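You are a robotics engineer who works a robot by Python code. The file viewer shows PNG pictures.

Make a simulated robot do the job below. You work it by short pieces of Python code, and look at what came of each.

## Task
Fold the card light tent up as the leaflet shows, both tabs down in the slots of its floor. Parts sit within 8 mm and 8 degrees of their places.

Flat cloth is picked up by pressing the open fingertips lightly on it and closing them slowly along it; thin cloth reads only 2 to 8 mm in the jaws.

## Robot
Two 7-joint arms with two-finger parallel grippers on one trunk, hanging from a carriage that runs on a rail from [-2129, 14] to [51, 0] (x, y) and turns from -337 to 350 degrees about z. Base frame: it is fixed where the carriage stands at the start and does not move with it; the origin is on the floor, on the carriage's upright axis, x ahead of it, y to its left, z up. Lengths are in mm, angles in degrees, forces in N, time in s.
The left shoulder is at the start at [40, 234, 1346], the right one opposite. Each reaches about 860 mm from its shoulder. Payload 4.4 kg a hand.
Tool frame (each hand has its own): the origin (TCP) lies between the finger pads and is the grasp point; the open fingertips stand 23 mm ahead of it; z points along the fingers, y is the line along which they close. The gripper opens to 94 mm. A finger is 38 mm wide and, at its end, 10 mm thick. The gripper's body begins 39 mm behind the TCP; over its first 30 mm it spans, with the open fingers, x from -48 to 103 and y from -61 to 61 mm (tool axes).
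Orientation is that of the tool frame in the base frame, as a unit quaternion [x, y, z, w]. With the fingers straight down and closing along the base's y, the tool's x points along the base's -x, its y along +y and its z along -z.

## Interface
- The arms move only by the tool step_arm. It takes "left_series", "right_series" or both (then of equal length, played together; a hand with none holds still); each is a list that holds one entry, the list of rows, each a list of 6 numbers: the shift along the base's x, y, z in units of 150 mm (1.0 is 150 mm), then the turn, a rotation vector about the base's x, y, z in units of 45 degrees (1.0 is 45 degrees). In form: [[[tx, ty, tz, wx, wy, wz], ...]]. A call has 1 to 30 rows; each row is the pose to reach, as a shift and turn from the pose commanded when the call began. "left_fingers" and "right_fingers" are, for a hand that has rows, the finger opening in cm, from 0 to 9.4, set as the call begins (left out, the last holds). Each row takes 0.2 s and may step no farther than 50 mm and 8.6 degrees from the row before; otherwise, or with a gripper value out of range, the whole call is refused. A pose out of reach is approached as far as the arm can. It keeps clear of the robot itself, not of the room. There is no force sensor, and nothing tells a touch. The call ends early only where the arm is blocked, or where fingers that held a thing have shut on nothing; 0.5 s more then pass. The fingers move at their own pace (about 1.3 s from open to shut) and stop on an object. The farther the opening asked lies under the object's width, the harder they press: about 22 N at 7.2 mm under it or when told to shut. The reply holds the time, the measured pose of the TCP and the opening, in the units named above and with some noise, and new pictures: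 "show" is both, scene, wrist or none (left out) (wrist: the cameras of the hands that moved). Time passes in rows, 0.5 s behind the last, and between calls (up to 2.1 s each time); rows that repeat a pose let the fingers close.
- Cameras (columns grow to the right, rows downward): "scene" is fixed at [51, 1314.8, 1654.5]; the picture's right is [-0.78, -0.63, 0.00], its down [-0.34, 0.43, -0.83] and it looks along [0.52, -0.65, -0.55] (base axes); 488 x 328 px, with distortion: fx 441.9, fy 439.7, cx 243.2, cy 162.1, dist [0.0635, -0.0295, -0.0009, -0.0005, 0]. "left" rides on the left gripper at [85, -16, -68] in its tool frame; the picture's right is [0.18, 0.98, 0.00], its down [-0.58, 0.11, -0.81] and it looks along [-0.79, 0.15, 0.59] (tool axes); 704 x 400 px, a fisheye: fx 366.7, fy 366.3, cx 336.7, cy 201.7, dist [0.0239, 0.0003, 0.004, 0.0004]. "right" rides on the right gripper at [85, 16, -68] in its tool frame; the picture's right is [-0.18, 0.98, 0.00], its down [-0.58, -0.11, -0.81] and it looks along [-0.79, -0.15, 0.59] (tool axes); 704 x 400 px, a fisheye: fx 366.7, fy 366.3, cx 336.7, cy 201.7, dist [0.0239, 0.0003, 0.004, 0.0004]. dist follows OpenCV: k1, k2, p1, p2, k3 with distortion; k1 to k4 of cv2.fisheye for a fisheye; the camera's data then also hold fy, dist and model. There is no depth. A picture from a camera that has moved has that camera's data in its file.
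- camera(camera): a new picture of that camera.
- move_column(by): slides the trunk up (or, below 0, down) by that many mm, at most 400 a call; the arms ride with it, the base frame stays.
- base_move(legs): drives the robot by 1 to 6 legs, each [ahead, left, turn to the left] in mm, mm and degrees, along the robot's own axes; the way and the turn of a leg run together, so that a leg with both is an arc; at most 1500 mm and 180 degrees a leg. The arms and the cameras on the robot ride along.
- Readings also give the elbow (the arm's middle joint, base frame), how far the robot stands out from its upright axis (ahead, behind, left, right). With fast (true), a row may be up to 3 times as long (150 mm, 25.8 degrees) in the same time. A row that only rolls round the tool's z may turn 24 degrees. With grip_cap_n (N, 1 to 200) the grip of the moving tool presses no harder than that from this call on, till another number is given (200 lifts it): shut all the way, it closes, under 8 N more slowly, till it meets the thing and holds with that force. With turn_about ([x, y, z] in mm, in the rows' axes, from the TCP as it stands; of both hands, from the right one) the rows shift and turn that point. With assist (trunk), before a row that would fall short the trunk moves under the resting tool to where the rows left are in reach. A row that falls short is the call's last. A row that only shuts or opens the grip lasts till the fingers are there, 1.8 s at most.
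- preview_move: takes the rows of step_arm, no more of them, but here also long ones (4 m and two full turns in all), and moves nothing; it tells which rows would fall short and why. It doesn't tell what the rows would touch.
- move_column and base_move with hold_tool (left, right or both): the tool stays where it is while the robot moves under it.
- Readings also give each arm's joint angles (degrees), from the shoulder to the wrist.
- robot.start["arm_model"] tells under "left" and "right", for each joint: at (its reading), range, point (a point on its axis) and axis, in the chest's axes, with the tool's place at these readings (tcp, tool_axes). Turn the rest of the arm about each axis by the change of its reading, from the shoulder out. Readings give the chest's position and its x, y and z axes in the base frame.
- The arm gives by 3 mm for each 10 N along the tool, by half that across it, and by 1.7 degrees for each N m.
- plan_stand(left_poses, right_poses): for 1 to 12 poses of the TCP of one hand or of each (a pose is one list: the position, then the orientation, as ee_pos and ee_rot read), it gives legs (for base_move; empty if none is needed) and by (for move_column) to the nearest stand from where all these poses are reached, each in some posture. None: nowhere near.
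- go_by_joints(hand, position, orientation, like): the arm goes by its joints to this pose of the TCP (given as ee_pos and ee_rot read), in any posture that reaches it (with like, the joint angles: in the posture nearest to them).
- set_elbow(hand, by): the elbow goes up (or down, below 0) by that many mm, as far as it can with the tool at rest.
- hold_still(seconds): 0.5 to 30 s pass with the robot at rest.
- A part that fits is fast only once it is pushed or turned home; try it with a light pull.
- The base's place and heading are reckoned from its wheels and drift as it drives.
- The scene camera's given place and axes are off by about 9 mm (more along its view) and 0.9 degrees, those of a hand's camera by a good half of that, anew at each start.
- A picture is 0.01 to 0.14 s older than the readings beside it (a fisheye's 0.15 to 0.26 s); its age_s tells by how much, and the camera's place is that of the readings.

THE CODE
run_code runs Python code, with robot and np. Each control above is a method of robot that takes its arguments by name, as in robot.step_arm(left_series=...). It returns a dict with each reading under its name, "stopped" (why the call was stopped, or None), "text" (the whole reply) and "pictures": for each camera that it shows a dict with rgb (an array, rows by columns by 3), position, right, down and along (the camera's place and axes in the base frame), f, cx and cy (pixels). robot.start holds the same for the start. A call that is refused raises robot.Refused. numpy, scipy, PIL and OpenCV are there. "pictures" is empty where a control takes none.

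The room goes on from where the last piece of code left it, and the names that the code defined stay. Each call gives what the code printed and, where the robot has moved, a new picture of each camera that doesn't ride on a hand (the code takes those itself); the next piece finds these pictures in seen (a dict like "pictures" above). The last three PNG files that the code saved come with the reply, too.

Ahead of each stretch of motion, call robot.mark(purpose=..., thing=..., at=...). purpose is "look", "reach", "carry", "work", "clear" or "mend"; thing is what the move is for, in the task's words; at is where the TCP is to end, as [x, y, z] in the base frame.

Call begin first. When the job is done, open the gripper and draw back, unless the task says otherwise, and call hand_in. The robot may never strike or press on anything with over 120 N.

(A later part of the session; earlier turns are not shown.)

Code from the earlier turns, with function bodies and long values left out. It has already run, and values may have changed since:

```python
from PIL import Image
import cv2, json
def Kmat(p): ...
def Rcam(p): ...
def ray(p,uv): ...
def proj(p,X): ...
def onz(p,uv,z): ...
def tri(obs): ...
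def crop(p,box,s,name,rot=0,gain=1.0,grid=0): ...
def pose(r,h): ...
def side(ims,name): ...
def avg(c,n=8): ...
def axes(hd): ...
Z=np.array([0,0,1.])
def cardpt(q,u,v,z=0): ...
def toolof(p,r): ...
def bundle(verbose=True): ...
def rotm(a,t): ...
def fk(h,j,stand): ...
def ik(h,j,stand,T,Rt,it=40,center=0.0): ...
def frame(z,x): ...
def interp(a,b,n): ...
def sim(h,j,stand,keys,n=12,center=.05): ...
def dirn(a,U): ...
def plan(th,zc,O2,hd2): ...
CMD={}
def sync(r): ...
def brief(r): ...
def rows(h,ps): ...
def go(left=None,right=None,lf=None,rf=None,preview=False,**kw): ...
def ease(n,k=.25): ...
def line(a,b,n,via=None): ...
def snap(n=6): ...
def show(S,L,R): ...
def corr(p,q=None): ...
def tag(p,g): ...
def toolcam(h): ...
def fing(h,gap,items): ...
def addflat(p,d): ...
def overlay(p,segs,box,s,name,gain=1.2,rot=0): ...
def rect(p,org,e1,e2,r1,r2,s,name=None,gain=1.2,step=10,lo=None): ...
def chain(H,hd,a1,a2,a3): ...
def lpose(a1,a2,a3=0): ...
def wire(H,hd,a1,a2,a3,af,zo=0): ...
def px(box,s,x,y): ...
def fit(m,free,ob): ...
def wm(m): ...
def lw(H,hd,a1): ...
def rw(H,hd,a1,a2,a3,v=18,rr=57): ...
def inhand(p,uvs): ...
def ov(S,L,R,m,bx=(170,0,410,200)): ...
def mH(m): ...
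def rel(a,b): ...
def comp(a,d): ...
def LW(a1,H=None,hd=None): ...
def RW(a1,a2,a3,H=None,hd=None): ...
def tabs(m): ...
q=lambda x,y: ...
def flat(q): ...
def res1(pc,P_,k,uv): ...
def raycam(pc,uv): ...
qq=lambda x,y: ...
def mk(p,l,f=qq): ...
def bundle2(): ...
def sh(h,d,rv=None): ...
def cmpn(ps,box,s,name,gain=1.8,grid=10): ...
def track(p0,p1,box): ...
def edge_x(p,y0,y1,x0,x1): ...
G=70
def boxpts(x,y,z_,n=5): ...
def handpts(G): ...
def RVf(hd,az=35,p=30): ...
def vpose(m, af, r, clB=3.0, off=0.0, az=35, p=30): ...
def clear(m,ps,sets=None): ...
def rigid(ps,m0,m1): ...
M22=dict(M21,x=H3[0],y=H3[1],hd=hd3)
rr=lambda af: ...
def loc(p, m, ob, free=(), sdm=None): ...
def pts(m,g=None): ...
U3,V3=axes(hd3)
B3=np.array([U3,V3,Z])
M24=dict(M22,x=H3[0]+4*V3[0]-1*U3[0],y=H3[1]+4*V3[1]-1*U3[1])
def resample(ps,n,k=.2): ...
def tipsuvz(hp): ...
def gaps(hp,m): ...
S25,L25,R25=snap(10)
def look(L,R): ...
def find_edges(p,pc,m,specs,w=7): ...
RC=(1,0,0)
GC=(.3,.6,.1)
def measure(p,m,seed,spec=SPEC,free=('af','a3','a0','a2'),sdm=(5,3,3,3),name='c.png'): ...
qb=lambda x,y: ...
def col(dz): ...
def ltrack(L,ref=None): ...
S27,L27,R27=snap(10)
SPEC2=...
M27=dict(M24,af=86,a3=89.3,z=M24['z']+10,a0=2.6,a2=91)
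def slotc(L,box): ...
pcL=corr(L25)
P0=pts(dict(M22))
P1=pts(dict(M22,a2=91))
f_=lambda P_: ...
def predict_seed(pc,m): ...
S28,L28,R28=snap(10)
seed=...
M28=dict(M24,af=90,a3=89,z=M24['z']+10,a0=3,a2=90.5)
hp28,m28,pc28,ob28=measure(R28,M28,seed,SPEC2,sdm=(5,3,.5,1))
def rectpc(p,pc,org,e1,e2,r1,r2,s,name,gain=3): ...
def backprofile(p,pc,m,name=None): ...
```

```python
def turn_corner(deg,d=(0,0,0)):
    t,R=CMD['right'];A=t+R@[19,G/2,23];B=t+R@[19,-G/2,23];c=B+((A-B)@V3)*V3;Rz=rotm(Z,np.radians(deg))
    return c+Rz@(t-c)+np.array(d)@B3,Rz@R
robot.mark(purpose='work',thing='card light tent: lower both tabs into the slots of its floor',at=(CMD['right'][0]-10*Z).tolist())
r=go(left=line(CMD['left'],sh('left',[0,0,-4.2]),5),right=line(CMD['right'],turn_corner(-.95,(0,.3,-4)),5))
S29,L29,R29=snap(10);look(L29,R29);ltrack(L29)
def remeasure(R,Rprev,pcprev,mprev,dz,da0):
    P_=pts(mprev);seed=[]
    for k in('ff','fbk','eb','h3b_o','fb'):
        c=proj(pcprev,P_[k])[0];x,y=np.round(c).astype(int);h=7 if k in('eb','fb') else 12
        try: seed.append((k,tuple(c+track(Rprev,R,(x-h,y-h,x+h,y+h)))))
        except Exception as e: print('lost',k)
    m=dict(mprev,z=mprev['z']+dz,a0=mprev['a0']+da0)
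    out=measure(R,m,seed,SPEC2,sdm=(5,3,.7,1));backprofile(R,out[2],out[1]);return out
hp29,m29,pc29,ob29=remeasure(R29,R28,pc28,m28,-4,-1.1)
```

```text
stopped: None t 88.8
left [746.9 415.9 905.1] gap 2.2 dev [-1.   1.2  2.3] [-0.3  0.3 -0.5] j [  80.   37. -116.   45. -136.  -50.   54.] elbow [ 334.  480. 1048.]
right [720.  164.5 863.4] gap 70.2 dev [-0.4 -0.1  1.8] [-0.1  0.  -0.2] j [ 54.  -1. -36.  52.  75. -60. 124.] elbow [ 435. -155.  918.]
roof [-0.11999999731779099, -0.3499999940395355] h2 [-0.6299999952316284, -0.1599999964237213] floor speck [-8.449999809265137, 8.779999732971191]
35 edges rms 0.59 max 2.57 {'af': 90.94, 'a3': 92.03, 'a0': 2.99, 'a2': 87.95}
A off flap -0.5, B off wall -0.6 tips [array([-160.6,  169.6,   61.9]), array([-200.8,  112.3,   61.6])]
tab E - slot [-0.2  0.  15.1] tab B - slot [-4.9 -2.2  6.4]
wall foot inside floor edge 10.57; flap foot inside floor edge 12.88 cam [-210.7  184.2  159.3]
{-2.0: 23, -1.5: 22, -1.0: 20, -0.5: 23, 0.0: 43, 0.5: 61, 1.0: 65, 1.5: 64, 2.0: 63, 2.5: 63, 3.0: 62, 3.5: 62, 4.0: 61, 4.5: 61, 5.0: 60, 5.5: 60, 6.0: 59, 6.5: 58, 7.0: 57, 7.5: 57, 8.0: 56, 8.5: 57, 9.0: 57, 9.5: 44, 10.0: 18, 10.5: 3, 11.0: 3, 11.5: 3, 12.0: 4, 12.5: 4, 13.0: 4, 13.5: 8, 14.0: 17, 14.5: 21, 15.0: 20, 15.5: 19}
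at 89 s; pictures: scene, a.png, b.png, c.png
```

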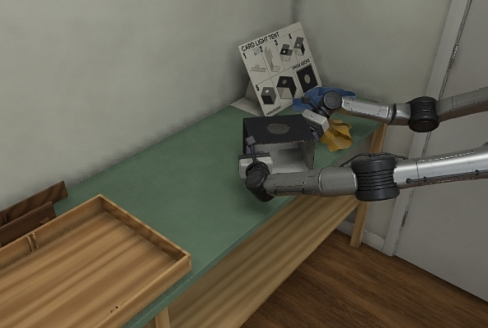

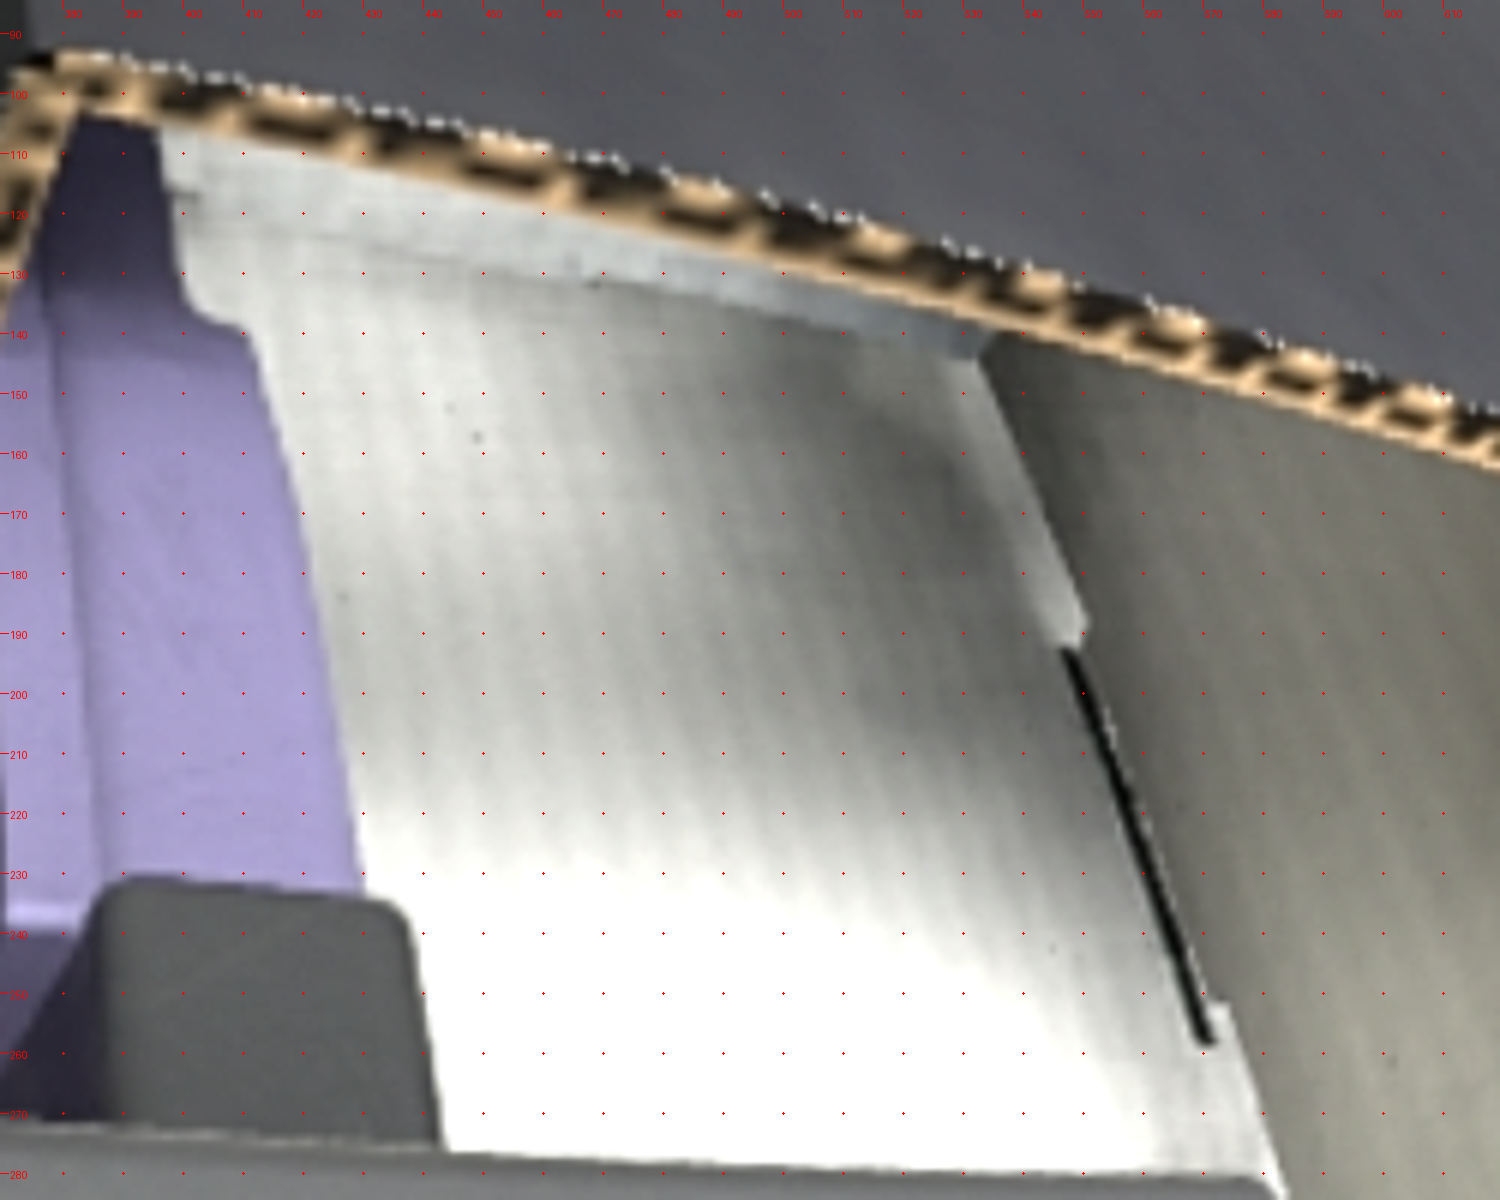

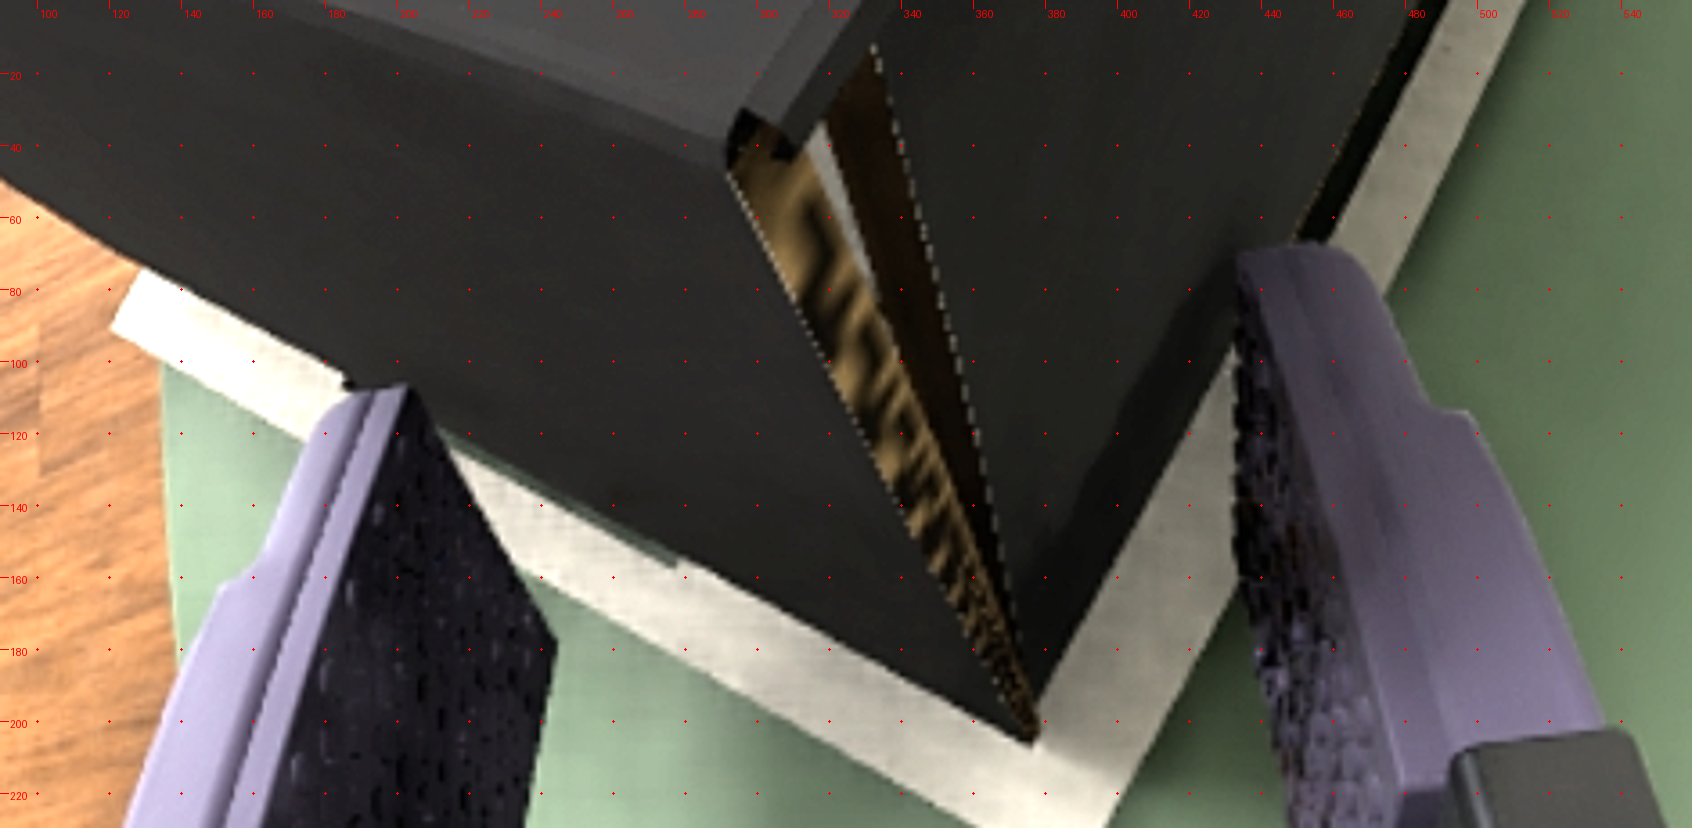

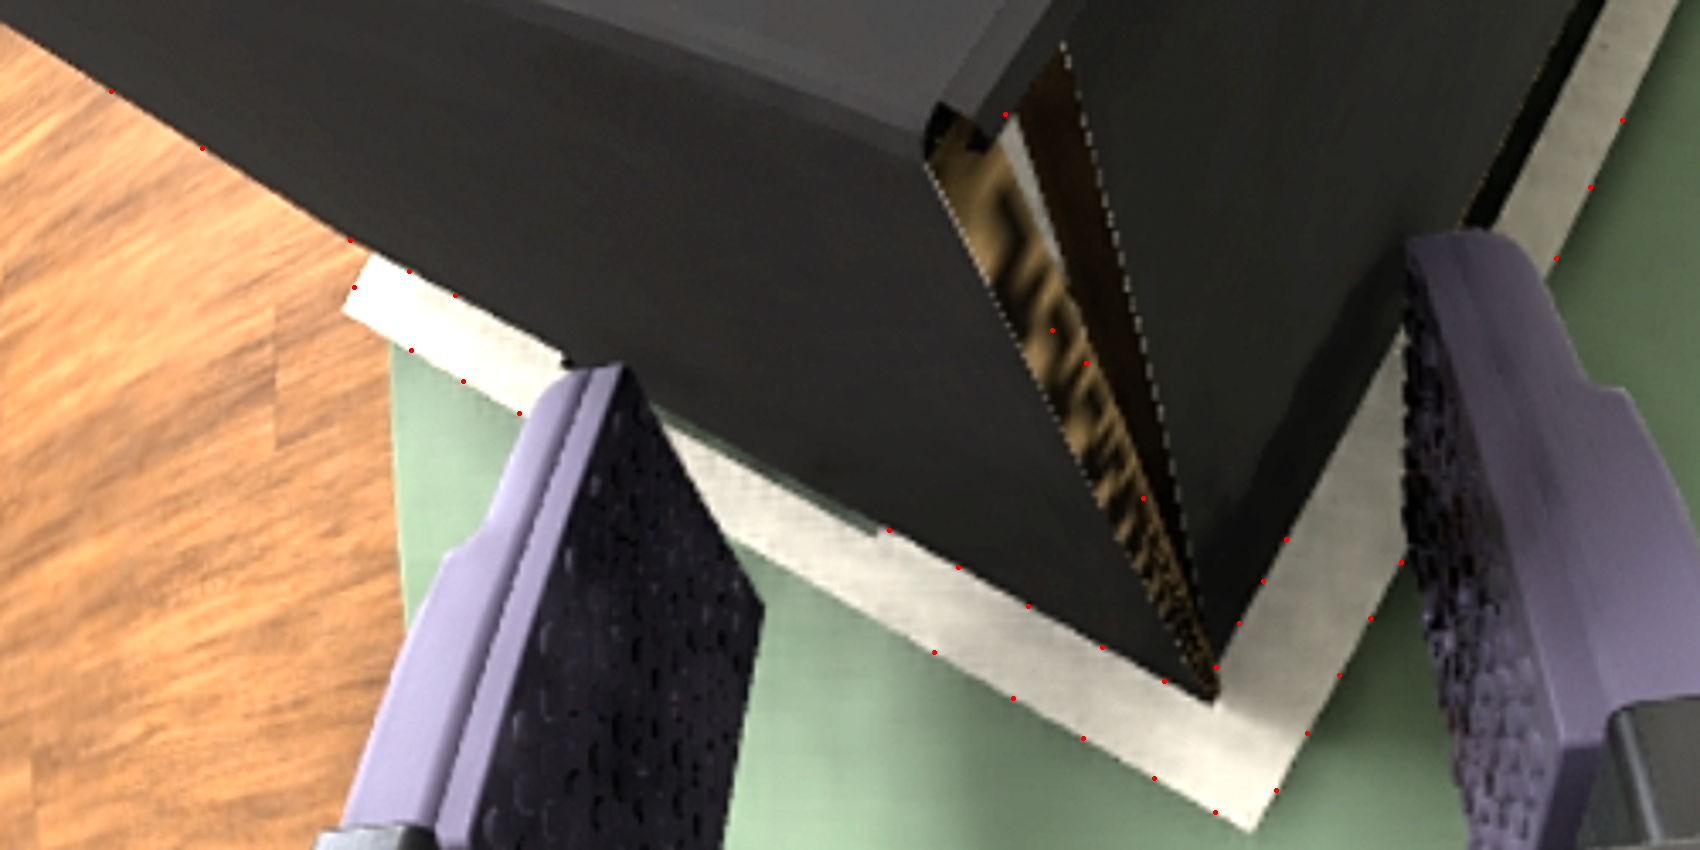

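```python
SPEC3=[(('fbk','ff'),[.03,.08,.14,.2,.27,.76,.82,.88],RC,(0,-1)),(('fbk','fb1'),[.03,.07,.11,.15,.42,.48,.54],RC,(-1,0)),(('ff','h1t'),[.022],(0,0,1),(1,0)),
(('eb_o','ef_o'),[.03,.08,.14,.2,.26,.78,.85,.92],GC,(0,1)),(('h3f_o','ef_o'),[.35,.5,.65,.8],GC,(0,1)),(('fb_o','fa_o'),[.03,.06,.09,.12],GC,(1,0))]
def measure2(R,Rprev,pcprev,mprev,dz,da0,a2=90.):
    import io,contextlib
    P_=pts(mprev);seed=[]
    for k in('ff','fbk','eb','h3b_o'):
        c=proj(pcprev,P_[k])[0];x,y=np.round(c).astype(int);h=8 if k=='eb' else 12
        a=Rprev['rgb'][y-h:y+h,x-h:x+h];x0,y0=max(x-h-45,0),max(y-h-30,0);l=cv2.minMaxLoc(cv2.matchTemplate(R['rgb'][y0:y+h+30,x0:x+h+45],a,cv2.TM_CCOEFF_NORMED))[3]
        seed.append((k,tuple(c+[x0+l[0]-x+h,y0+l[1]-y+h])))
    return measure3(R,dict(mprev,z=mprev['z']+dz,a0=mprev['a0']+da0,a2=a2,a3=90,af=90),seed)
def measure3(R,m,seed):
    import io,contextlib
    fr=('af','a3','a0');sd=[5,3,.3]
    with contextlib.redirect_stdout(io.StringIO()):
        hp,m1,pc=loc(R,m,seed,fr,sd)
        for w in(11,4):
            ob=find_edges(R,pc,m1,SPEC3,w);hp,m1,pc=loc(R,m,ob+[s for s in seed if s[0]=='h3b_o'],fr,sd)
    P_=pts(m1);res=np.array([res1(pc,P_,k,uv)[0] for k,uv in ob]);print(len(ob),'rms %.2f'%res.std(),{k:round(float(m1[k]),2) for k in fr});gaps(hp,m1);tabs(m1);backprofile(R,pc,m1)
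    e1=(P_['fb1']-P_['fbk']);e1/=np.linalg.norm(e1)
    im=rectpc(R,pc,P_['fbk'],-V3,e1,(72,92),(8,14),2,None);print('side',dict(zip(np.arange(8,14,.5).tolist(),np.round(im[...,1].mean(1)).astype(int).tolist())))
    rectpc(R,pc,P_['fbk'],e1,-V3,(-5,135),(-5,135),7,'c.png',gain=2)
    return hp,m1,pc
hp29,m29,pc29=measure3(R29,dict(m28,z=M24['z']+7,a0=1.95,a2=90,a3=90),[('ff',qb(109,329)),('fbk',qb(1073,882)),('eb',qb(1035,741)),('h3b_o',qb(725,172))])
r=go(left=line(CMD['left'],sh('left',[0,0,-2.3]),6),right=line(CMD['right'],sh('right',np.array([0,3.5,-2.6])@B3),6))
S30,L30,R30=snap(10);look(L30,R30);ltrack(L30)
hp30,m30,pc30=measure2(R30,R29,pc29,m29,-2.3,-.65)
```

```text
31 rms 0.11 {'af': 91.5, 'a3': 90.35, 'a0': 2.06}
A off flap -0.5, B off wall -0.4 tips [array([-160.5,  169.1,   67.2]), array([-200.6,  111.7,   66.6])]
tab E - slot [ 0.7 -0.   4.7] tab B - slot [-0.1 -3.6  1.1]
{-2.0: 23, -1.5: 22, -1.0: 20, -0.5: 23, 0.0: 42, 0.5: 61, 1.0: 65, 1.5: 64, 2.0: 63, 2.5: 63, 3.0: 62, 3.5: 61, 4.0: 61, 4.5: 60, 5.0: 60, 5.5: 60, 6.0: 59, 6.5: 58, 7.0: 57, 7.5: 57, 8.0: 56, 8.5: 57, 9.0: 57, 9.5: 50, 10.0: 26, 10.5: 6, 11.0: 2, 11.5: 3, 12.0: 4, 12.5: 4, 13.0: 4, 13.5: 5, 14.0: 13, 14.5: 21, 15.0: 20, 15.5: 19}
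side {8.0: 102, 8.5: 103, 9.0: 102, 9.5: 88, 10.0: 58, 10.5: 37, 11.0: 35, 11.5: 30, 12.0: 21, 12.5: 18, 13.0: 17, 13.5: 17}
stopped: None t 90.5
left [747.6 415.6 901.8] gap 2.2 dev [-0.3  0.9  1.3] [-0.6  0.5 -0.2] j [  80.   37. -116.   45. -136.  -50.   54.] elbow [ 336.  479. 1045.]
right [722.3 161.1 858.9] gap 70.2 dev [-0.7 -1.2 -0.1] [-0.1  0.2  0. ] j [ 55.  -1. -35.  50.  75. -60. 123.] elbow [ 434. -156.  920.]
roof [-0.11999999731779099, -1.9600000381469727] h2 [-0.9200000166893005, -0.2199999988079071] floor speck [-7.670000076293945, 12.380000114440918]
31 rms 0.16 {'af': 91.34, 'a3': 90.55, 'a0': 1.27}
A off flap -0.9, B off wall -1.0 tips [array([-160.4,  168.9,   66. ]), array([-199.8,  111. ,   64.8])]
tab E - slot [ 1.3 -0.   1.9] tab B - slot [-0.  -3.2 -0.2]
{-2.0: 26, -1.5: 24, -1.0: 23, -0.5: 25, 0.0: 41, 0.5: 61, 1.0: 65, 1.5: 65, 2.0: 64, 2.5: 63, 3.0: 63, 3.5: 62, 4.0: 62, 4.5: 62, 5.0: 61, 5.5: 61, 6.0: 60, 6.5: 59, 7.0: 58, 7.5: 57, 8.0: 56, 8.5: 56, 9.0: 57, 9.5: 54, 10.0: 36, 10.5: 12, 11.0: 3, 11.5: 3, 12.0: 4, 12.5: 3, 13.0: 3, 13.5: 9, 14.0: 17, 14.5: 20, 15.0: 20, 15.5: 20}
side {8.0: 100, 8.5: 101, 9.0: 101, 9.5: 91, 10.0: 64, 10.5: 44, 11.0: 42, 11.5: 39, 12.0: 29, 12.5: 20, 13.0: 17, 13.5: 17}
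at 90 s; pictures: scene, a.png, b.png, c.png
```

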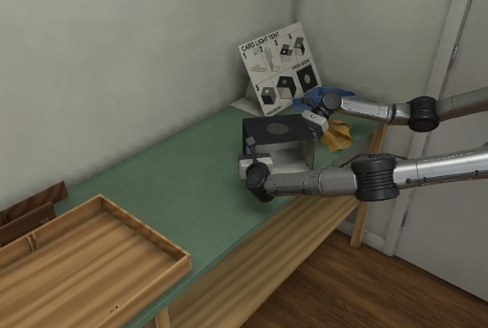

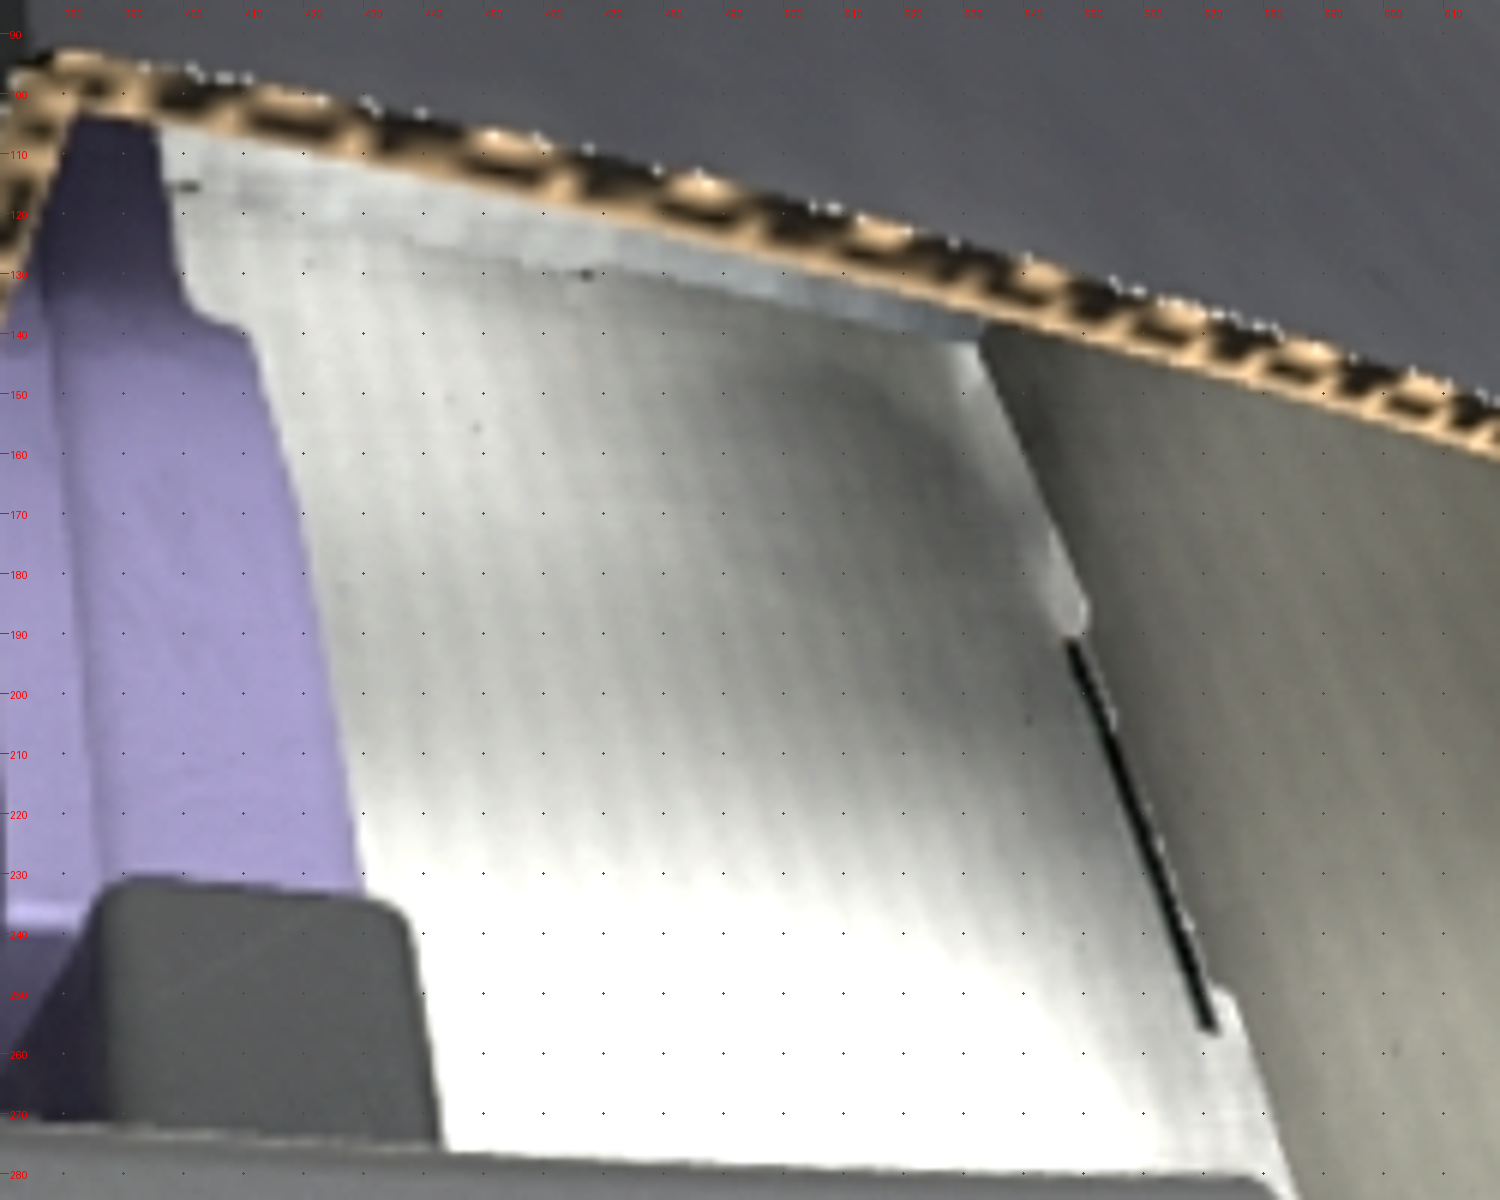

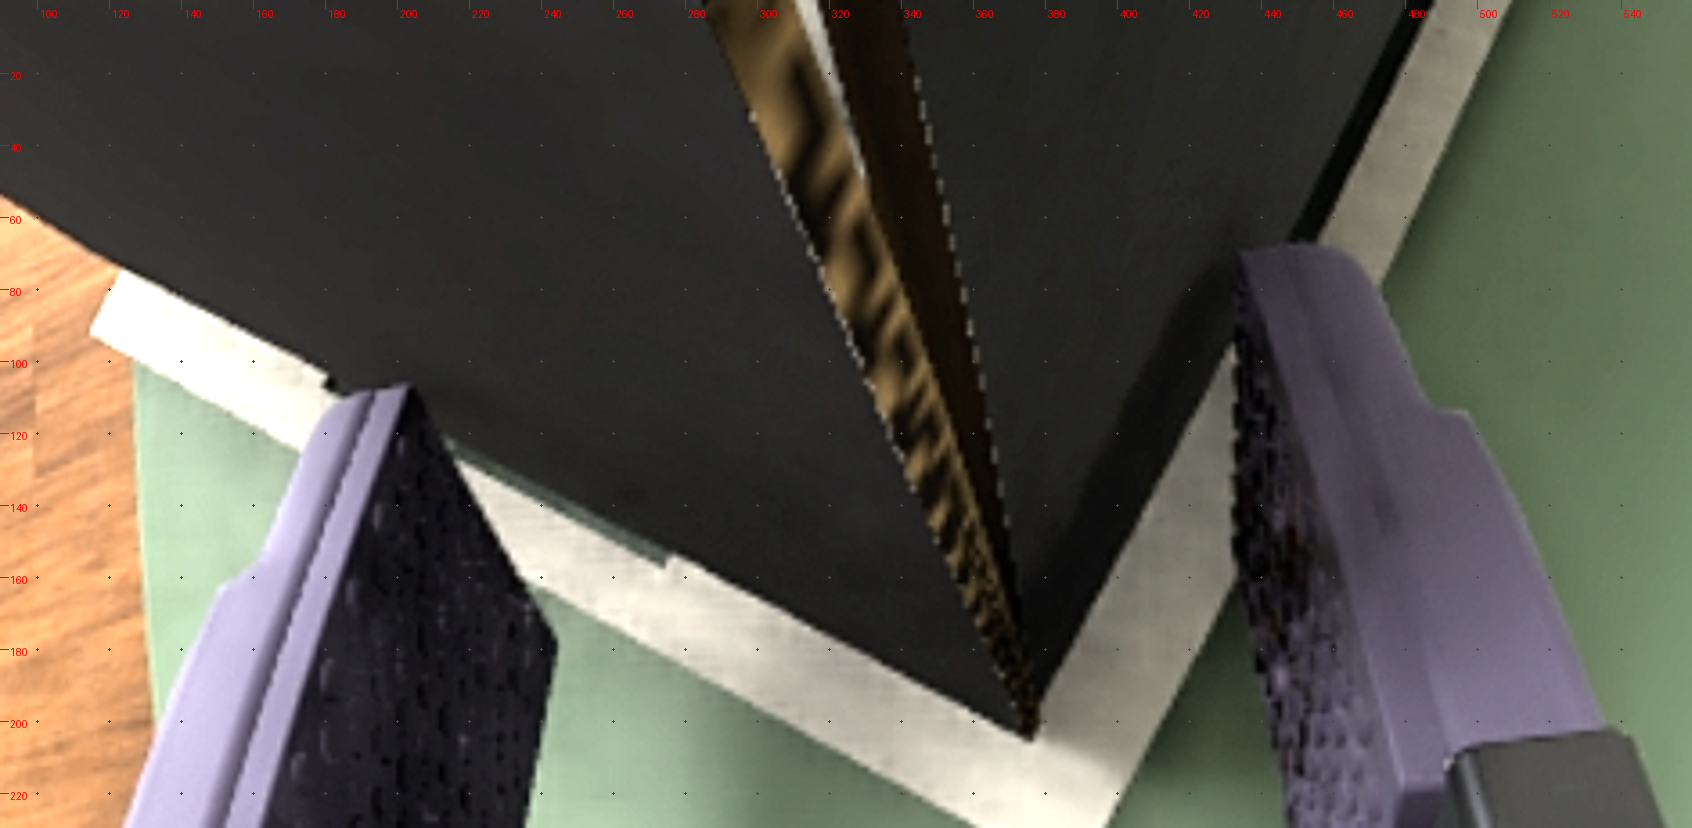

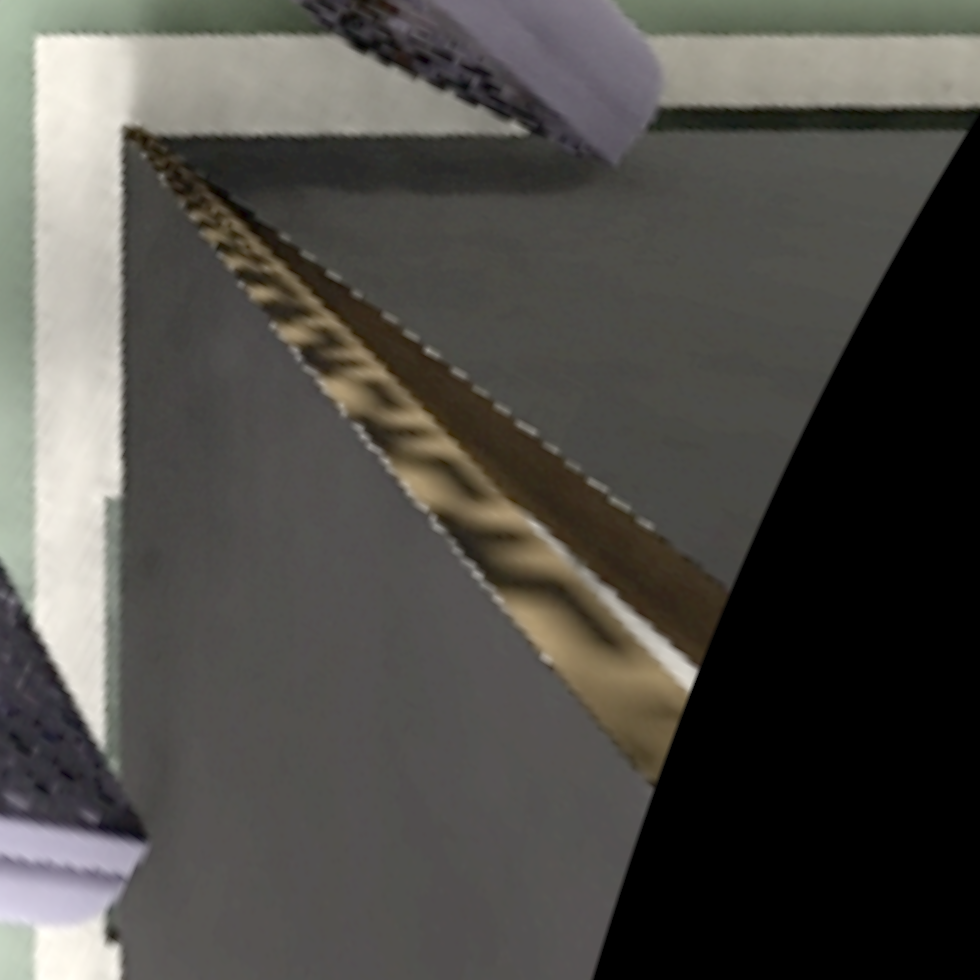

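```python
G=73.5
r=go(right=[CMD['right']],rf=7.35)
S31,L31,R31=snap(10);look(L31,R31);ltrack(L31)
def measure4(R,Rprev,pcprev,mprev,dz=0,da0=0):
    P_=pts(mprev);seed=[]
    for k in('ff','fbk','eb'):
        c=proj(pcprev,P_[k])[0];x,y=np.round(c).astype(int);h=8 if k=='eb' else 12
        a=Rprev['rgb'][y-h:y+h,x-h:x+h];x0,y0=max(x-h-25,0),max(y-h-25,0);l=cv2.minMaxLoc(cv2.matchTemplate(R['rgb'][y0:y+h+25,x0:x+h+25],a,cv2.TM_CCOEFF_NORMED))[3]
        seed.append((k,tuple(c+[x0+l[0]-x+h,y0+l[1]-y+h])))
    return measure3(R,dict(mprev,z=mprev['z']+dz,a0=mprev['a0']+da0,a3=90,af=90),seed)
hp31,m31,pc31=measure4(R31,R30,pc30,m30)
```

```text
stopped: None t 91.1
left [747.5 415.5 901.6] gap 2.2 dev [-0.4  0.8  1.1] [-0.6  0.5 -0.2] j [  80.   37. -116.   45. -136.  -50.   54.] elbow [ 336.  479. 1045.]
right [722.5 162.7 859.8] gap 73.2 dev [-0.5  0.4  0.8] [-0.1  0.2  0. ] j [ 55.  -1. -35.  51.  75. -60. 123.] elbow [ 431. -158.  917.]
roof [0.07999999821186066, -2.549999952316284] h2 [-0.7300000190734863, -0.2199999988079071] floor speck [-7.199999809265137, 15.569999694824219]
31 rms 0.09 {'af': 91.24, 'a3': 90.04, 'a0': 1.27}
A off flap 0.4, B off wall -0.4 tips [array([-159.8,  170.3,   64.6]), array([-201.1,  109.5,   63.8])]
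tab E - slot [ 0.  -0.   1.9] tab B - slot [-0.  -2.9 -0.3]
{-2.0: 26, -1.5: 24, -1.0: 23, -0.5: 25, 0.0: 43, 0.5: 61, 1.0: 66, 1.5: 65, 2.0: 64, 2.5: 64, 3.0: 63, 3.5: 63, 4.0: 62, 4.5: 62, 5.0: 61, 5.5: 61, 6.0: 60, 6.5: 59, 7.0: 58, 7.5: 57, 8.0: 56, 8.5: 56, 9.0: 57, 9.5: 53, 10.0: 30, 10.5: 9, 11.0: 3, 11.5: 4, 12.0: 4, 12.5: 4, 13.0: 6, 13.5: 13, 14.0: 20, 14.5: 20, 15.0: 20, 15.5: 20}
side {8.0: 98, 8.5: 98, 9.0: 97, 9.5: 85, 10.0: 55, 10.5: 31, 11.0: 21, 11.5: 17, 12.0: 17, 12.5: 17, 13.0: 17, 13.5: 16}
at 91 s; pictures: scene, a.png, b.png, c.png
```

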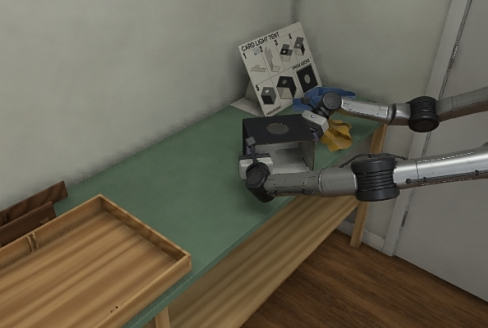

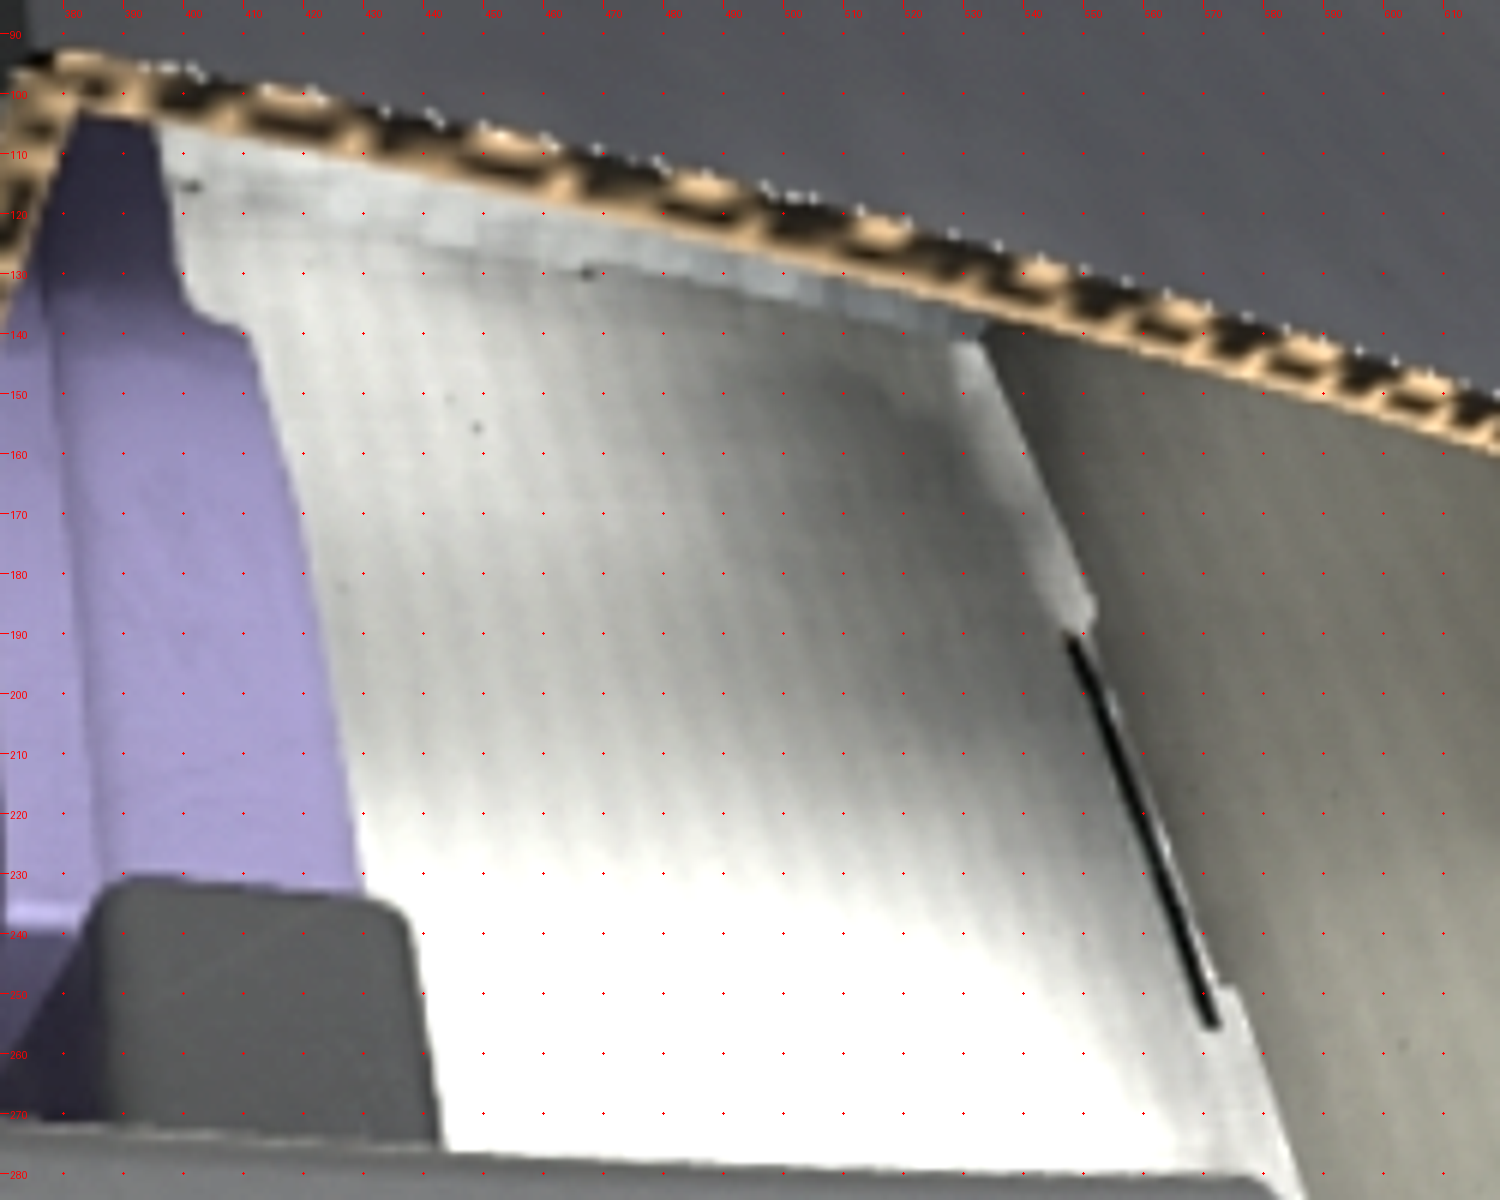

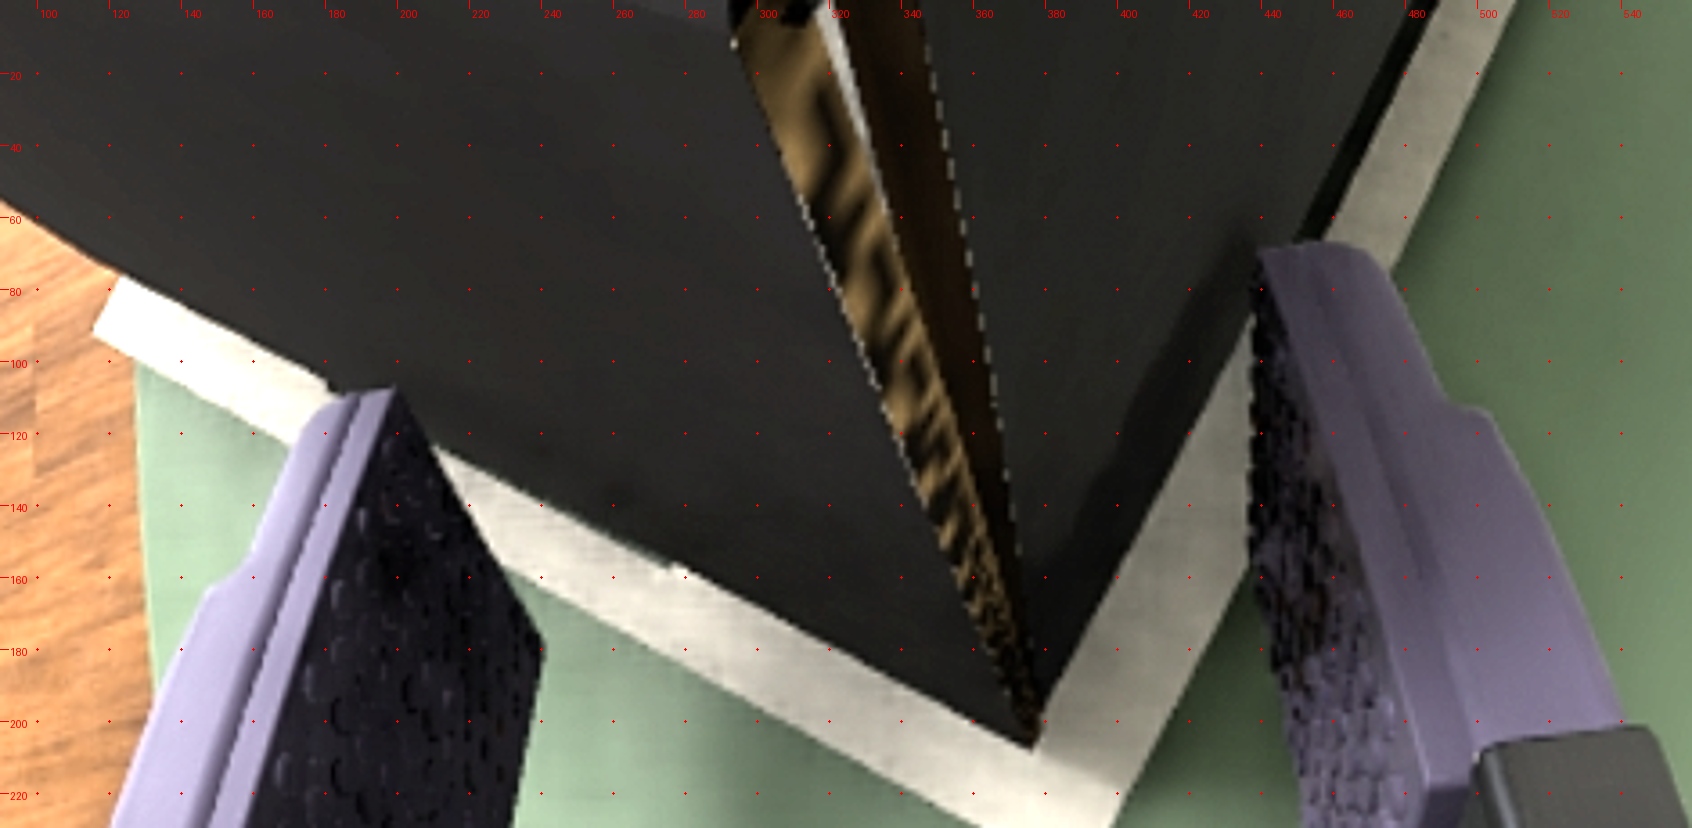

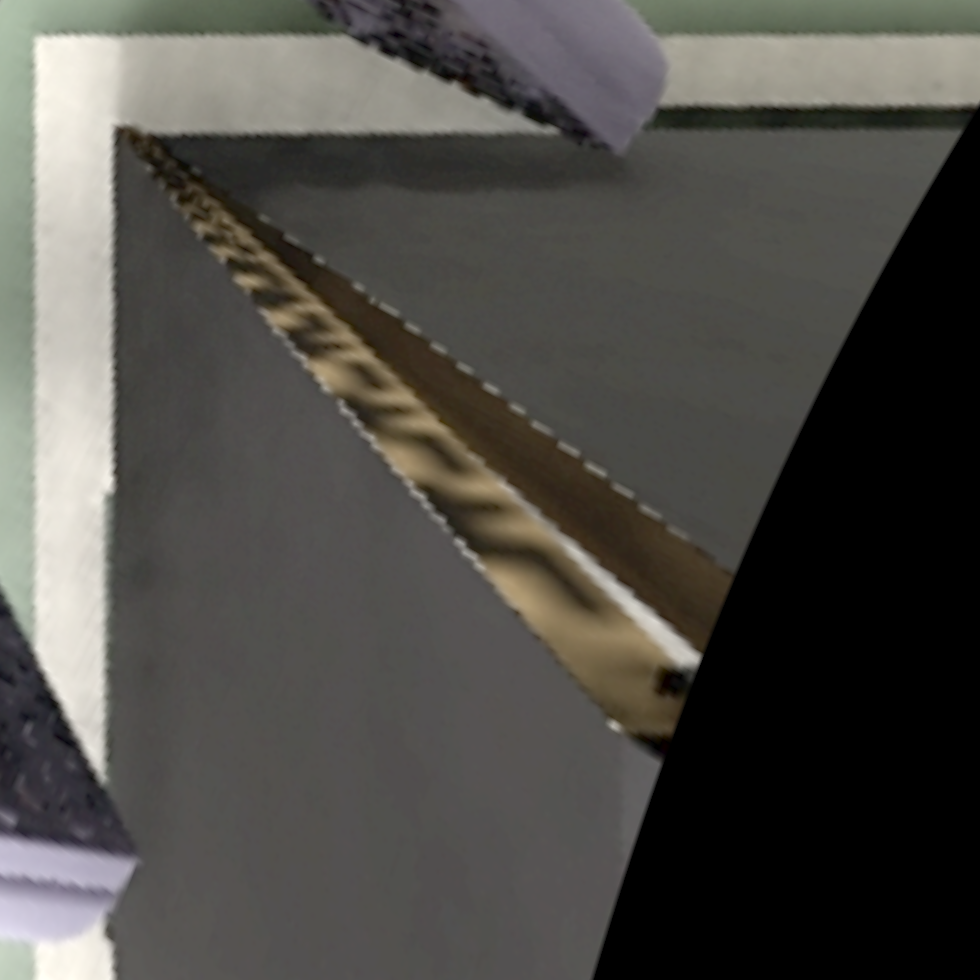

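```python
r=go(left=line(CMD['left'],sh('left',[0,0,2.6]),3),right=line(CMD['right'],sh('right',np.array([0,.4,2.3])@B3),3))
S32,L32,R32=snap(10);look(L32,R32);ltrack(L32)
hp32,m32,pc32=measure4(R32,R31,pc31,m31,1.5,.4)
```

```text
stopped: None t 92.0
left [747.7 415.8 904.2] gap 2.4 dev [-0.2  1.1  1.1] [-0.   0.2 -0. ] j [  80.   37. -116.   45. -136.  -50.   53.] elbow [ 335.  481. 1048.]
right [722.3 161.2 860.4] gap 73.6 dev [-1.  -0.9 -0.9] [-0.1  0.1 -0. ] j [ 55.  -1. -35.  51.  75. -60. 124.] elbow [ 433. -155.  919.]
roof [1.4299999475479126, -3.559999942779541] h2 [0.07999999821186066, -0.10000000149011612] floor speck [-7.190000057220459, 15.710000038146973]
31 rms 0.10 {'af': 89.91, 'a3': 89.13, 'a0': 1.66}
A off flap -0.4, B off wall -0.7 tips [array([-160.8,  171.2,   64.8]), array([-202. ,  110.3,   64.4])]
tab E - slot [-2.2  0.   3.3] tab B - slot [-0.   0.2  0.4]
{-2.0: 24, -1.5: 23, -1.0: 21, -0.5: 24, 0.0: 41, 0.5: 60, 1.0: 63, 1.5: 62, 2.0: 61, 2.5: 60, 3.0: 60, 3.5: 58, 4.0: 58, 4.5: 57, 5.0: 56, 5.5: 54, 6.0: 53, 6.5: 52, 7.0: 50, 7.5: 49, 8.0: 49, 8.5: 48, 9.0: 48, 9.5: 46, 10.0: 38, 10.5: 25, 11.0: 19, 11.5: 18, 12.0: 19, 12.5: 19, 13.0: 20, 13.5: 20, 14.0: 20, 14.5: 20, 15.0: 20, 15.5: 19}
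side {8.0: 103, 8.5: 77, 9.0: 35, 9.5: 15, 10.0: 15, 10.5: 16, 11.0: 16, 11.5: 16, 12.0: 16, 12.5: 15, 13.0: 15, 13.5: 15}
at 92 s; pictures: scene, a.png, b.png, c.png
```

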